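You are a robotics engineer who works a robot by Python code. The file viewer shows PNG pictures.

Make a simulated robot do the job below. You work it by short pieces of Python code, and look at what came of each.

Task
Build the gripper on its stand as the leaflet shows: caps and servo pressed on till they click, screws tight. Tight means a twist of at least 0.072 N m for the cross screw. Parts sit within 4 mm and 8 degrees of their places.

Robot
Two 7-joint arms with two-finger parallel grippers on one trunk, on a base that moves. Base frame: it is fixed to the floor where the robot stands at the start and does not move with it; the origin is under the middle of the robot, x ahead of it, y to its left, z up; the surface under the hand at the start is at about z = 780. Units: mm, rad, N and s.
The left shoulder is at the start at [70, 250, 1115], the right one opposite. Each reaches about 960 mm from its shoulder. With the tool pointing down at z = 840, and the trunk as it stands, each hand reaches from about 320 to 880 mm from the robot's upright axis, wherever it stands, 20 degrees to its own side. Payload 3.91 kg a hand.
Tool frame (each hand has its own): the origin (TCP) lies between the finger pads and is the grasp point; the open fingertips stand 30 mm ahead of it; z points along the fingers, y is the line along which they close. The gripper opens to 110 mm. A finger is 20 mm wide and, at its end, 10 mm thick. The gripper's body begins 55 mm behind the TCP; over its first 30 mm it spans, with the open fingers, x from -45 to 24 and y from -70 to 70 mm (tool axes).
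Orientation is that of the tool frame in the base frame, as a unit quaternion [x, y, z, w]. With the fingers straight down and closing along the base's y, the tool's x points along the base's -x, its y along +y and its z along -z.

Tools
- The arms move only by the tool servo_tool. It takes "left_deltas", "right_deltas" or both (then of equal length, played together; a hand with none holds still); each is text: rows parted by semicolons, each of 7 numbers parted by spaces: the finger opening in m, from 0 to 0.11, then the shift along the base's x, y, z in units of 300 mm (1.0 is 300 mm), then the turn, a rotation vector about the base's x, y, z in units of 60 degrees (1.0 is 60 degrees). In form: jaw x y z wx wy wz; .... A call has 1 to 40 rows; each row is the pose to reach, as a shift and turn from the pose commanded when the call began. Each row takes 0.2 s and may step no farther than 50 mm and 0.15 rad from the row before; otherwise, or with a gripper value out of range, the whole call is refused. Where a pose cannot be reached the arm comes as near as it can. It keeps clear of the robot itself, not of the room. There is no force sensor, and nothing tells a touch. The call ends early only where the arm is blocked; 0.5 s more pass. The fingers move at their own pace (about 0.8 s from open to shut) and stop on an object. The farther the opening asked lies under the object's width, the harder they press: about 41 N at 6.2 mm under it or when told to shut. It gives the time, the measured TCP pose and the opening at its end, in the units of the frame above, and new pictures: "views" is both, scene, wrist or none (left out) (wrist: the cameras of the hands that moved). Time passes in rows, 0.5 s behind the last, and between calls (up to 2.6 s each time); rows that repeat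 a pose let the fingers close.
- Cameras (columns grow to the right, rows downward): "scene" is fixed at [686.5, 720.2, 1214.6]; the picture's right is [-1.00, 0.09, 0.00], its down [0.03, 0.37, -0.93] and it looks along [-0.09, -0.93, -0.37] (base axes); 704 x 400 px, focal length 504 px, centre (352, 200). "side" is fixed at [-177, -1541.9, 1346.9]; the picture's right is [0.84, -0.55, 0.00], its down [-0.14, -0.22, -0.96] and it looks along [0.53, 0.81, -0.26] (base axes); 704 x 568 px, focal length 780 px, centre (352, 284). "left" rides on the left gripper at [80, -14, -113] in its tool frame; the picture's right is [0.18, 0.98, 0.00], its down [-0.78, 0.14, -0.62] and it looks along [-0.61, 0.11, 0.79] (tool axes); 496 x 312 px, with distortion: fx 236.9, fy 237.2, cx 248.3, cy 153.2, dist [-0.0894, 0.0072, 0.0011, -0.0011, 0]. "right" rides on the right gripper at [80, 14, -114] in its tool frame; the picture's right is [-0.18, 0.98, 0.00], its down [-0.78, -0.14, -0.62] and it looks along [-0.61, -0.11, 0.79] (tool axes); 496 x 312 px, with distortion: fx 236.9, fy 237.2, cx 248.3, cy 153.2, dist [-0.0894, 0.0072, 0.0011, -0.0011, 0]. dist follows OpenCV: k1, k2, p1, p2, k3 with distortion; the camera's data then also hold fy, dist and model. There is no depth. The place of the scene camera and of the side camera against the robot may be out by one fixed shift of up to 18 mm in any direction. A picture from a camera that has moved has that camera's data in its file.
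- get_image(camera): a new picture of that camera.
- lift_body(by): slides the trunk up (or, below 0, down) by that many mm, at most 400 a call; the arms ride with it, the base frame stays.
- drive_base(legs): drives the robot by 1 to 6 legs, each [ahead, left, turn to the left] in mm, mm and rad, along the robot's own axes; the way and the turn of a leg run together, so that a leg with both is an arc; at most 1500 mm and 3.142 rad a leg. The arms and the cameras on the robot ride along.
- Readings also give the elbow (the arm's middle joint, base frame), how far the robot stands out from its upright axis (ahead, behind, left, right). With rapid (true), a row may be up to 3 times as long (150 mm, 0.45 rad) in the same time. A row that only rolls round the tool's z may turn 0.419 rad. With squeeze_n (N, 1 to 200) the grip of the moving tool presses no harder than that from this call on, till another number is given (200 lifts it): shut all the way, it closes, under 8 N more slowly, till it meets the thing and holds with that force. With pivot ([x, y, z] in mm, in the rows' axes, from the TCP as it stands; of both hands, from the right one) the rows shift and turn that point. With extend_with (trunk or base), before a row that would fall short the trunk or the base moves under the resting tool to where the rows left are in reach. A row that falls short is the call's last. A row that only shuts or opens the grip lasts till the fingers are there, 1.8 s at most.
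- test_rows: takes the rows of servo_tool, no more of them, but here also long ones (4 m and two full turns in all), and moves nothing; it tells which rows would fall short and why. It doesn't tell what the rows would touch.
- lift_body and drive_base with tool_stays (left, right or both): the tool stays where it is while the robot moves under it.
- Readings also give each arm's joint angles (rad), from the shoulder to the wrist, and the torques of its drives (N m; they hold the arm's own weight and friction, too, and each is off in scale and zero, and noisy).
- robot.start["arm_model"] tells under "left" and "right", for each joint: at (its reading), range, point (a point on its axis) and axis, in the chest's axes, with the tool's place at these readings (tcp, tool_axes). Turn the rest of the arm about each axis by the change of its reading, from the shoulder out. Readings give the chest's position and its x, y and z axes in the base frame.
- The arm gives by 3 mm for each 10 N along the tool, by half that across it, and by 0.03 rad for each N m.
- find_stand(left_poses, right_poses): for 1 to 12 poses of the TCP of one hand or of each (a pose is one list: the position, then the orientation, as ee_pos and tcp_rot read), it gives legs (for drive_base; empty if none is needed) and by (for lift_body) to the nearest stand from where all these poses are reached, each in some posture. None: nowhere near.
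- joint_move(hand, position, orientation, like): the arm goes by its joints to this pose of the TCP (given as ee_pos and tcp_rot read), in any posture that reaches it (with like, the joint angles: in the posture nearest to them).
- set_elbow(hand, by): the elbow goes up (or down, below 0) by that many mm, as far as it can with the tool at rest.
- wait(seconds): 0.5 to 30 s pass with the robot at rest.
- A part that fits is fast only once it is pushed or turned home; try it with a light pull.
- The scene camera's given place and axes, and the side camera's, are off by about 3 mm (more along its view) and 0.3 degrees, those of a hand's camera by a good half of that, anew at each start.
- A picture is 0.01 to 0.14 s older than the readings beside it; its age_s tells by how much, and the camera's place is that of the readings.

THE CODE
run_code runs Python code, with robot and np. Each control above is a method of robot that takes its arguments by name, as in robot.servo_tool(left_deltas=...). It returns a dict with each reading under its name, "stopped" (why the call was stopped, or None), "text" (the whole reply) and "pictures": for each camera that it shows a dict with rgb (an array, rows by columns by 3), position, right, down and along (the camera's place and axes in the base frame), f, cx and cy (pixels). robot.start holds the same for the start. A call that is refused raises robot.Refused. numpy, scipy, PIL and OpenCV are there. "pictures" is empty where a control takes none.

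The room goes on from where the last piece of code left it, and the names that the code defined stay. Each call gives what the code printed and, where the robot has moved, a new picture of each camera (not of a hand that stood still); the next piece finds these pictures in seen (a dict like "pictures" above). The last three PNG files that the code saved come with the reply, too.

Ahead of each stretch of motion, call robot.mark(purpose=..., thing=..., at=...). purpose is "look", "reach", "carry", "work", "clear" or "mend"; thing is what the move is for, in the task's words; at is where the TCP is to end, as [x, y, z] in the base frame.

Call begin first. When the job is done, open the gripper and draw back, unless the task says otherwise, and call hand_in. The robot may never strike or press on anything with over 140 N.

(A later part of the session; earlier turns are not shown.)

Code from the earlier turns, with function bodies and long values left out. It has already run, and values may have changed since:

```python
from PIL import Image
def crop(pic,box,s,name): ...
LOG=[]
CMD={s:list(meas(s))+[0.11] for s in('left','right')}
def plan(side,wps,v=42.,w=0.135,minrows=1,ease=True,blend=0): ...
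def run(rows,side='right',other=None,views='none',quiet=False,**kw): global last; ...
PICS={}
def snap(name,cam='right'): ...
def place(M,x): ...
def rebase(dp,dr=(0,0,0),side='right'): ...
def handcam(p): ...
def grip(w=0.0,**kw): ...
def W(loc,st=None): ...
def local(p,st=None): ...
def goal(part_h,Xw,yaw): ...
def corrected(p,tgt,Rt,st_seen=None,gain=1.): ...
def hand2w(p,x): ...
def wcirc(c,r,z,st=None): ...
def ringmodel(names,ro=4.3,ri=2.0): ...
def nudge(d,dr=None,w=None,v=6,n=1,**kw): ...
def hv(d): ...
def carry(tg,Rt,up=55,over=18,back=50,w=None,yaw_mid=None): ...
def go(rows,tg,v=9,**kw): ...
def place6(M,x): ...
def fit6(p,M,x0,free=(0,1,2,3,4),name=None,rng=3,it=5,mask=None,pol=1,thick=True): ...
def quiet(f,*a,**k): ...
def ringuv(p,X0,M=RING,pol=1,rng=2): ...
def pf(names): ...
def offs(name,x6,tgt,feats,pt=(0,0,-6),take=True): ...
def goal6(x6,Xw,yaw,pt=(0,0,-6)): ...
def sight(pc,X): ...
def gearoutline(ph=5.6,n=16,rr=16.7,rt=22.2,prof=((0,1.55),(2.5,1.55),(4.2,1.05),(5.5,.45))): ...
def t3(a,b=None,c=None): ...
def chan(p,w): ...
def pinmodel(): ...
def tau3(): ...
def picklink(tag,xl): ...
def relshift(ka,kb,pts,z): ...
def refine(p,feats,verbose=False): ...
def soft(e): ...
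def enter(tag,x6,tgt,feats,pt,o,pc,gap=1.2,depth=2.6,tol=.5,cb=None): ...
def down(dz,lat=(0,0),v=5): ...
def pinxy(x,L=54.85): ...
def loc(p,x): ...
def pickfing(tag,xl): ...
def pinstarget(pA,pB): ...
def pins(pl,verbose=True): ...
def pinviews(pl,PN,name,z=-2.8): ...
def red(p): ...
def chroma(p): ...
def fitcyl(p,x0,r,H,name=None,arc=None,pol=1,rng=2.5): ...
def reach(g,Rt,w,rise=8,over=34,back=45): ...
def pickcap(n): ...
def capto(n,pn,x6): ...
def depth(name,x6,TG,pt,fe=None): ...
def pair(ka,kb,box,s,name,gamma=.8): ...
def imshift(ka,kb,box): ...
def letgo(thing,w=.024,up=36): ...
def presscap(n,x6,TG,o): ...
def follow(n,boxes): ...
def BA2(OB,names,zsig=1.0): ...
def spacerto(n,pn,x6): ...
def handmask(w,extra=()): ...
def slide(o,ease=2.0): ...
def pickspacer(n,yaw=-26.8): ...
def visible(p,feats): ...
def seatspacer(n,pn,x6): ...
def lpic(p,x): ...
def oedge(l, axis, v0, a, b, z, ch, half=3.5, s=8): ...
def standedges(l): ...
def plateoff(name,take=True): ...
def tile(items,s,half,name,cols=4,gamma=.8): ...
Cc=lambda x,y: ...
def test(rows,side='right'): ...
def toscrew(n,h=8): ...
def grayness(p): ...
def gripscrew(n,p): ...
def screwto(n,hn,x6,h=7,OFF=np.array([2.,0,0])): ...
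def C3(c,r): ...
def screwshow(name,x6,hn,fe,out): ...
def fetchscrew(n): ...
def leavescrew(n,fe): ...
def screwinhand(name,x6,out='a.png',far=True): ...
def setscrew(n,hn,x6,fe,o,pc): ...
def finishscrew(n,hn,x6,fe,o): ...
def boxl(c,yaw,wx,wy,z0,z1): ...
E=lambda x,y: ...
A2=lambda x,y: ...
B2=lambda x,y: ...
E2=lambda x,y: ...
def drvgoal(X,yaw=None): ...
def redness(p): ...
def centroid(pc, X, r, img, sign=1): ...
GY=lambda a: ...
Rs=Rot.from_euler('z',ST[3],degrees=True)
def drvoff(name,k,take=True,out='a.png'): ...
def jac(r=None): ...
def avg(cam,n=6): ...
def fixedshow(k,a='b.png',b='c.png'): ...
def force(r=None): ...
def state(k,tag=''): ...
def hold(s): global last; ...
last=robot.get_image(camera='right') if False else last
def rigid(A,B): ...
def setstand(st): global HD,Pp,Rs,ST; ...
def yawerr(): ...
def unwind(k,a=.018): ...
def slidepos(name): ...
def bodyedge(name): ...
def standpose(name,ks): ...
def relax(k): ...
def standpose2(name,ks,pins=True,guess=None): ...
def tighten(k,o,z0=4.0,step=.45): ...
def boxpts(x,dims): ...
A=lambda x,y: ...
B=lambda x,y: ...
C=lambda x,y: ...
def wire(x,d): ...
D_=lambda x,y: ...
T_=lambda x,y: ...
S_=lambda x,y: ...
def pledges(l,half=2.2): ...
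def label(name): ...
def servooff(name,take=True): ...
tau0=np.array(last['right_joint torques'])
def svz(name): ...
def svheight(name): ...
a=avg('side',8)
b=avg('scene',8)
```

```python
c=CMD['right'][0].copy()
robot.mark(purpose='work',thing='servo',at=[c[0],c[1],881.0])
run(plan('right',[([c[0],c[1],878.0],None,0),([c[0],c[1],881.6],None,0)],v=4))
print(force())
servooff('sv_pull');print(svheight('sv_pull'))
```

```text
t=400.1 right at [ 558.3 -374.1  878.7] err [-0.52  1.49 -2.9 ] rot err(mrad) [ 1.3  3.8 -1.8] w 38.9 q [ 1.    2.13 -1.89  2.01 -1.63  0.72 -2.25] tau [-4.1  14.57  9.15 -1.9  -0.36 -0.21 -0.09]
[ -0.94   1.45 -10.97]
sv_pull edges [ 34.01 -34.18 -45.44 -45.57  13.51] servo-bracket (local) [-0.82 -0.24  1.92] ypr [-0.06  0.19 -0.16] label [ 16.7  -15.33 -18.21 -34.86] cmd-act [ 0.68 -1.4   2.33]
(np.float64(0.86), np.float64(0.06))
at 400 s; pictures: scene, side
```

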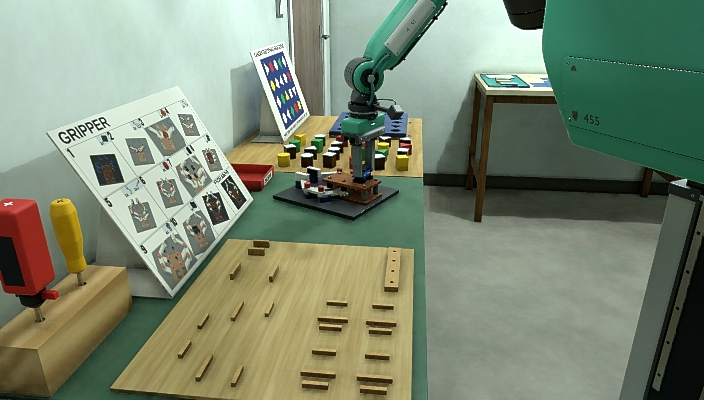

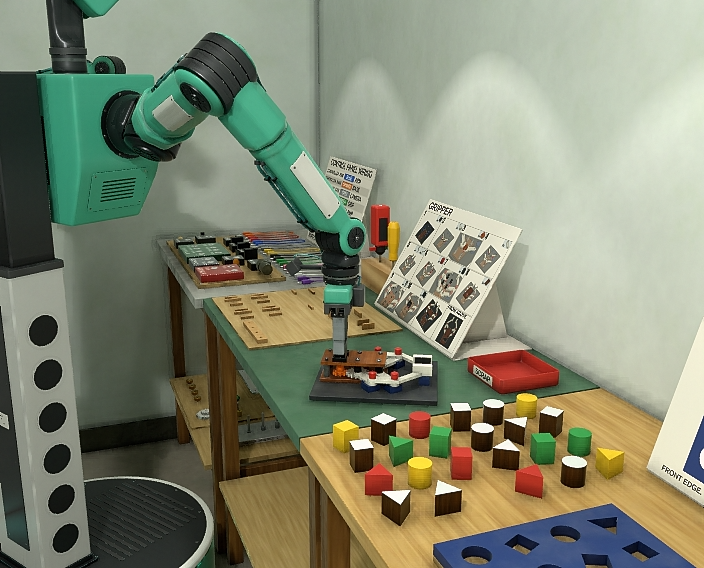

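```python
c=CMD['right'][0].copy()
end=c+Rs.apply([-70,10,150])
rows_try=plan('right',[(c+[0,0,60],None,.056),(end,None,.09)],v=28,blend=.6)
test(rows_try)
robot.mark(purpose='clear',thing='servo',at=end.tolist())
grip(.056,quiet=True)
print(last['right_gripper_width'])
run(plan('right',[(c+[0,0,60],None,.056),(end,None,.09)],v=28,blend=.6))
p=snap('final1')
crop(p,(0,0,496,312),2.5,'hand.png')
a=avg('side',8); b=avg('scene',8)
crop(a,(300,325,445,410),7,'sd.png')
crop(b,(265,150,410,225),7,'sc.png')
```

```text
every row is in reach
55.8
t=403.5 right at [ 510.3 -322.8 1031. ] err [-0.46  0.93 -0.6 ] rot err(mrad) [1.3 3.8 0.7] w 90.5 q [ 0.96  2.51 -1.57  2.33 -1.45  0.98 -2.33] tau [-8.68  9.68  5.99 -1.25 -0.05 -0.04 -0.01]
at 404 s; pictures: scene, right, side, hand.png, sd.png, sc.png
```

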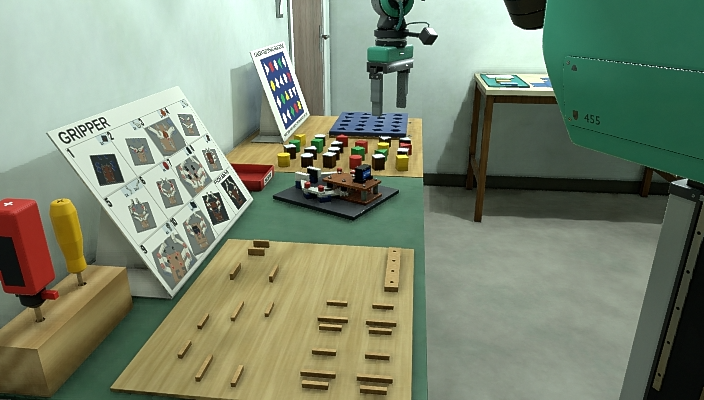

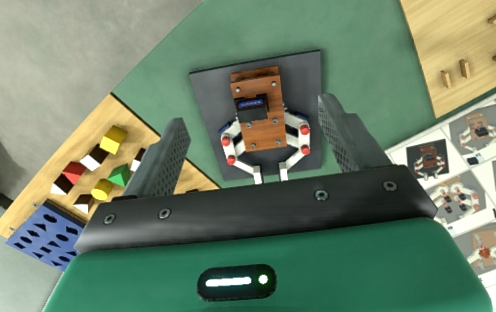

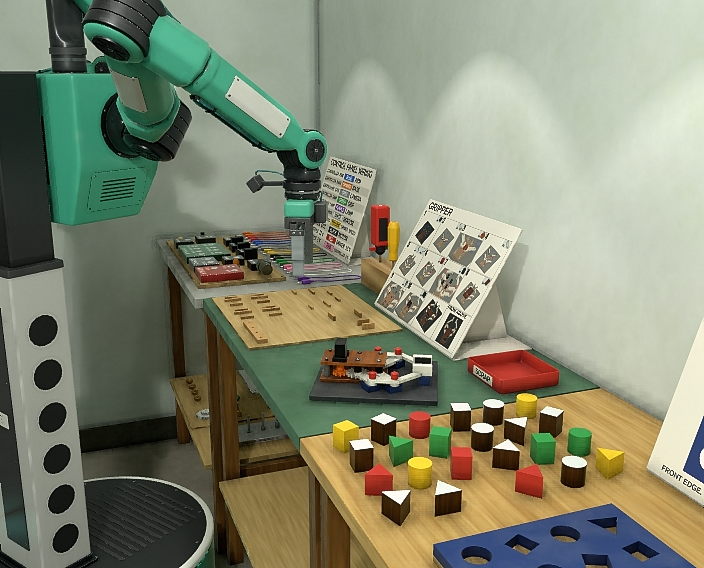

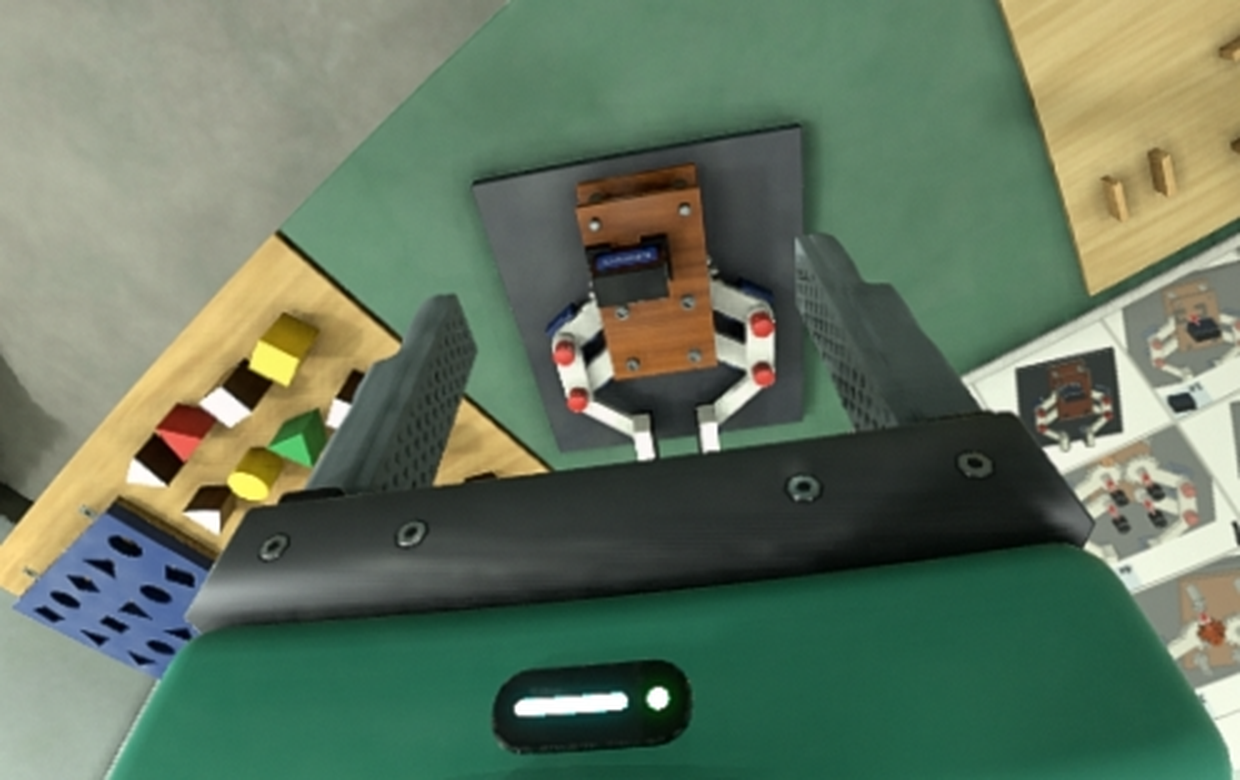

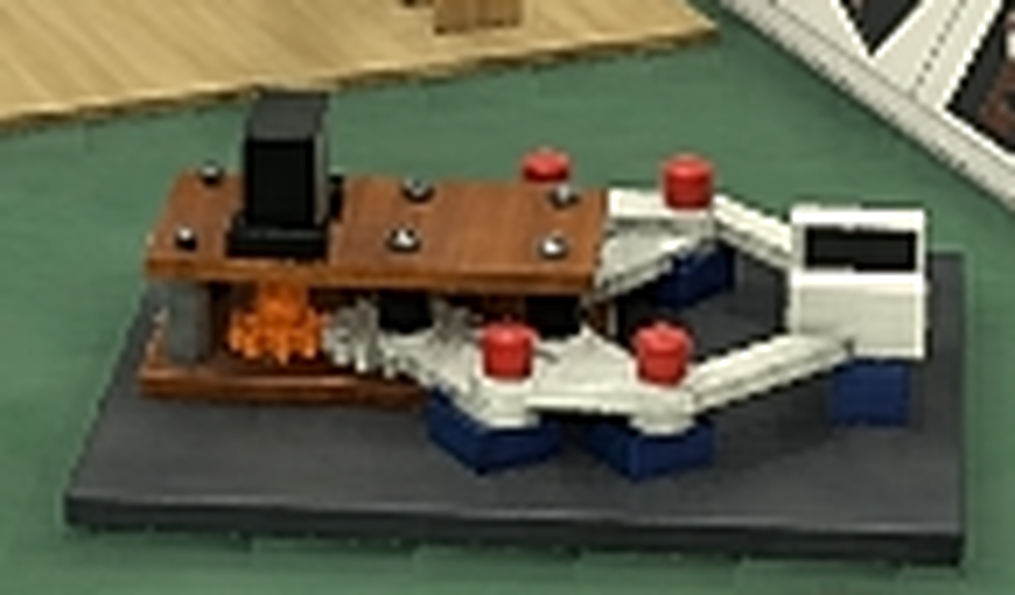

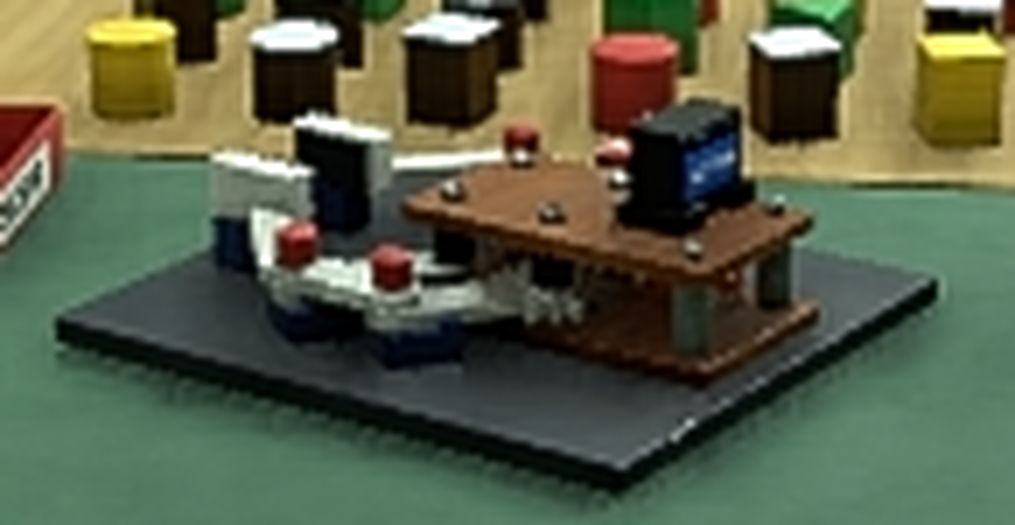

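```python
st=robot.start['pictures']
A=np.vstack([st['scene']['rgb'],b['rgb']]);Image.fromarray(A).resize((1056,1200),Image.LANCZOS).save('cmp_scene.png')
B=np.hstack([st['side']['rgb'][140:568,140:704],a['rgb'][140:568,140:704]]);Image.fromarray(B).resize((1692,642),Image.LANCZOS).save('cmp_side.png')
crop(b,(40,80,260,305),5,'leaf.png')
```

```text
at 404 s; pictures: cmp_scene.png, cmp_side.png, leaf.png
```

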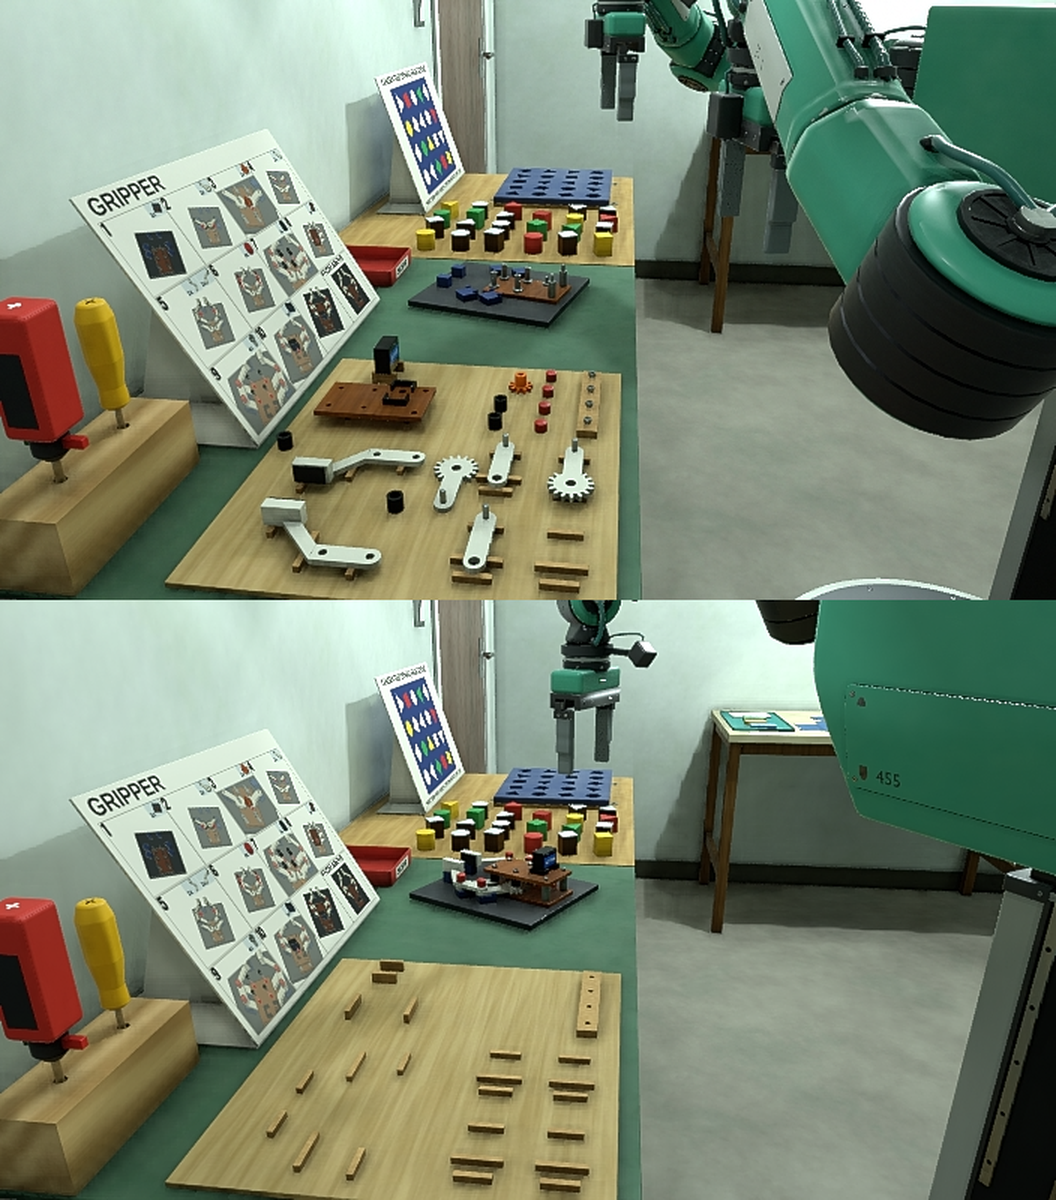

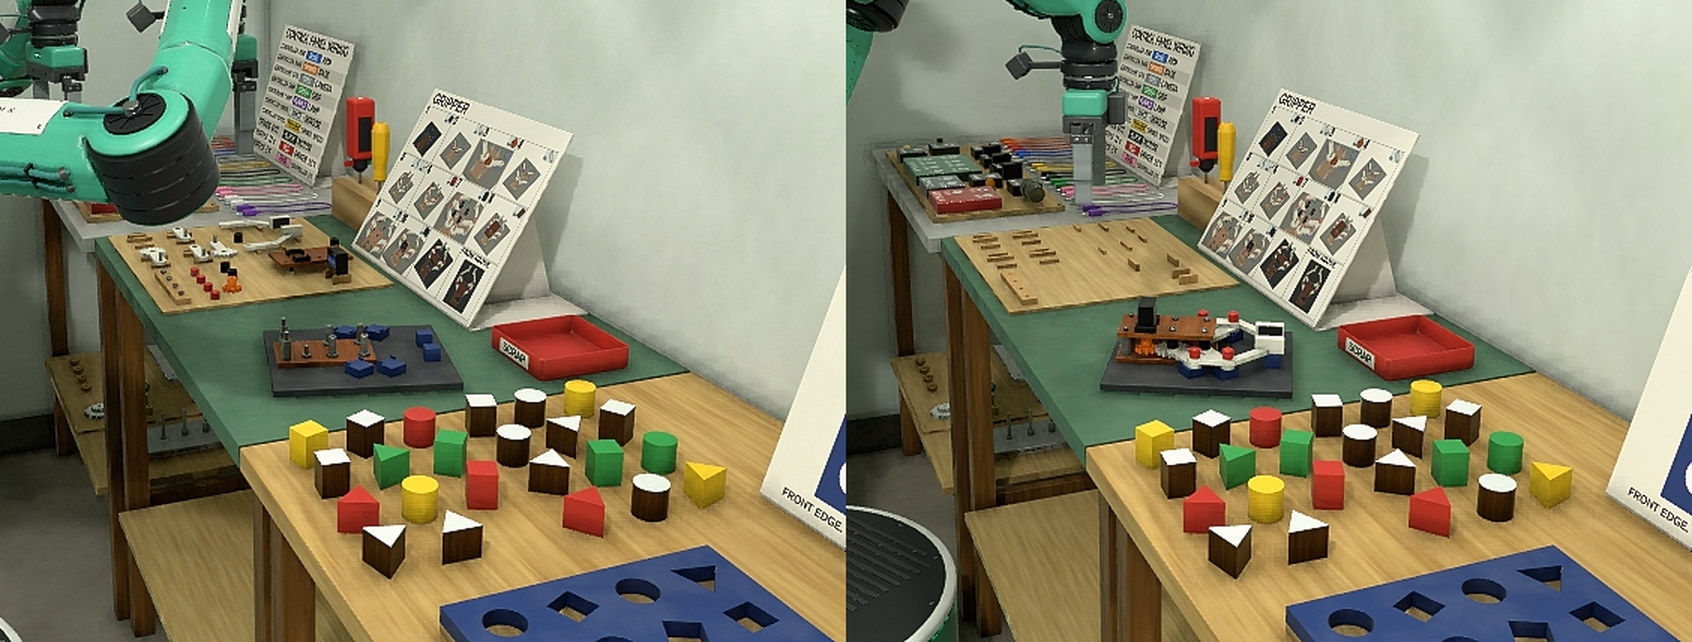

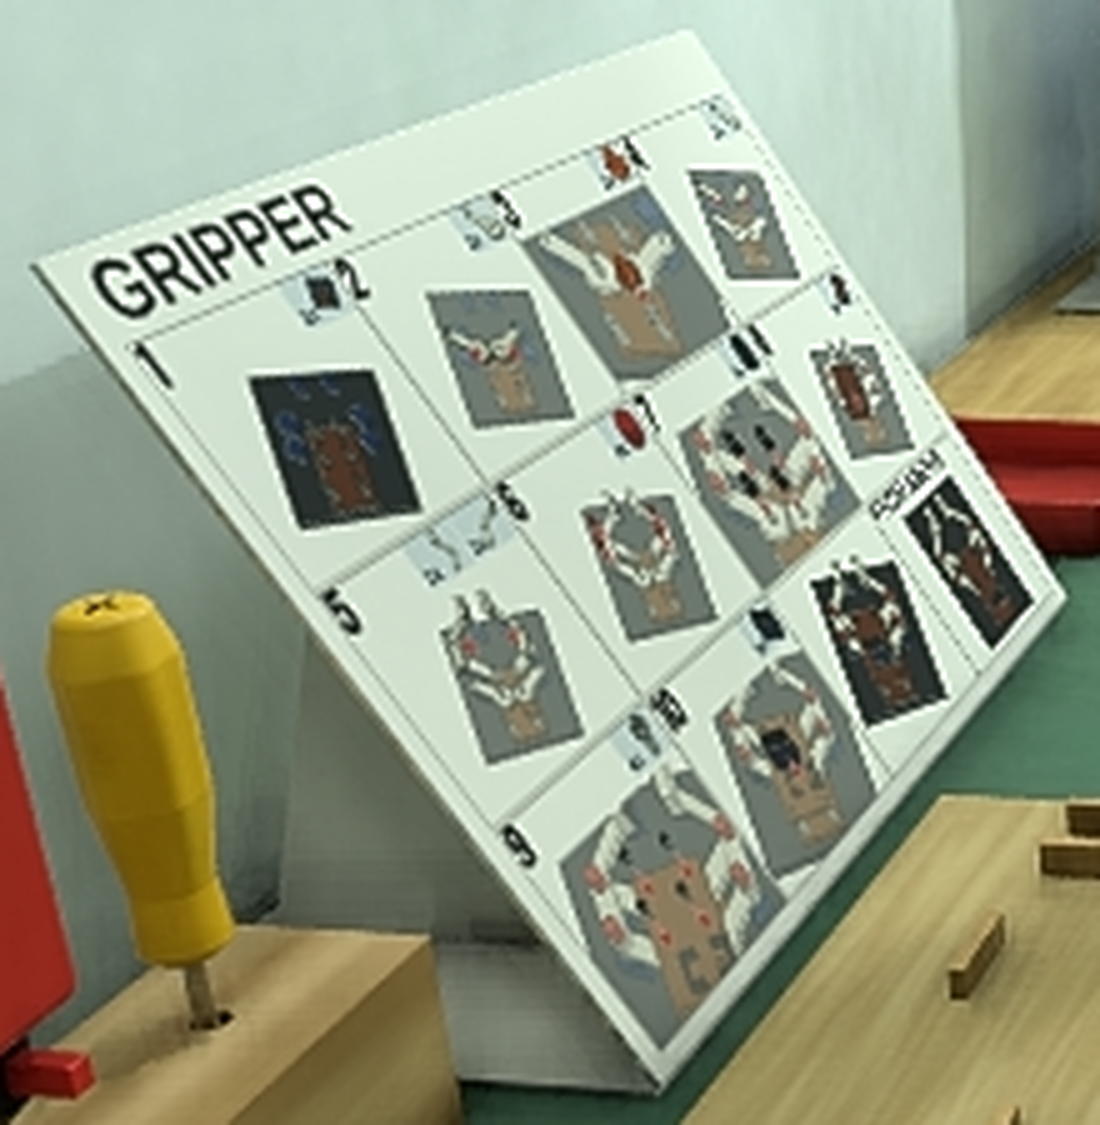

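Request:
hand_in()

```text
Handed in.
```

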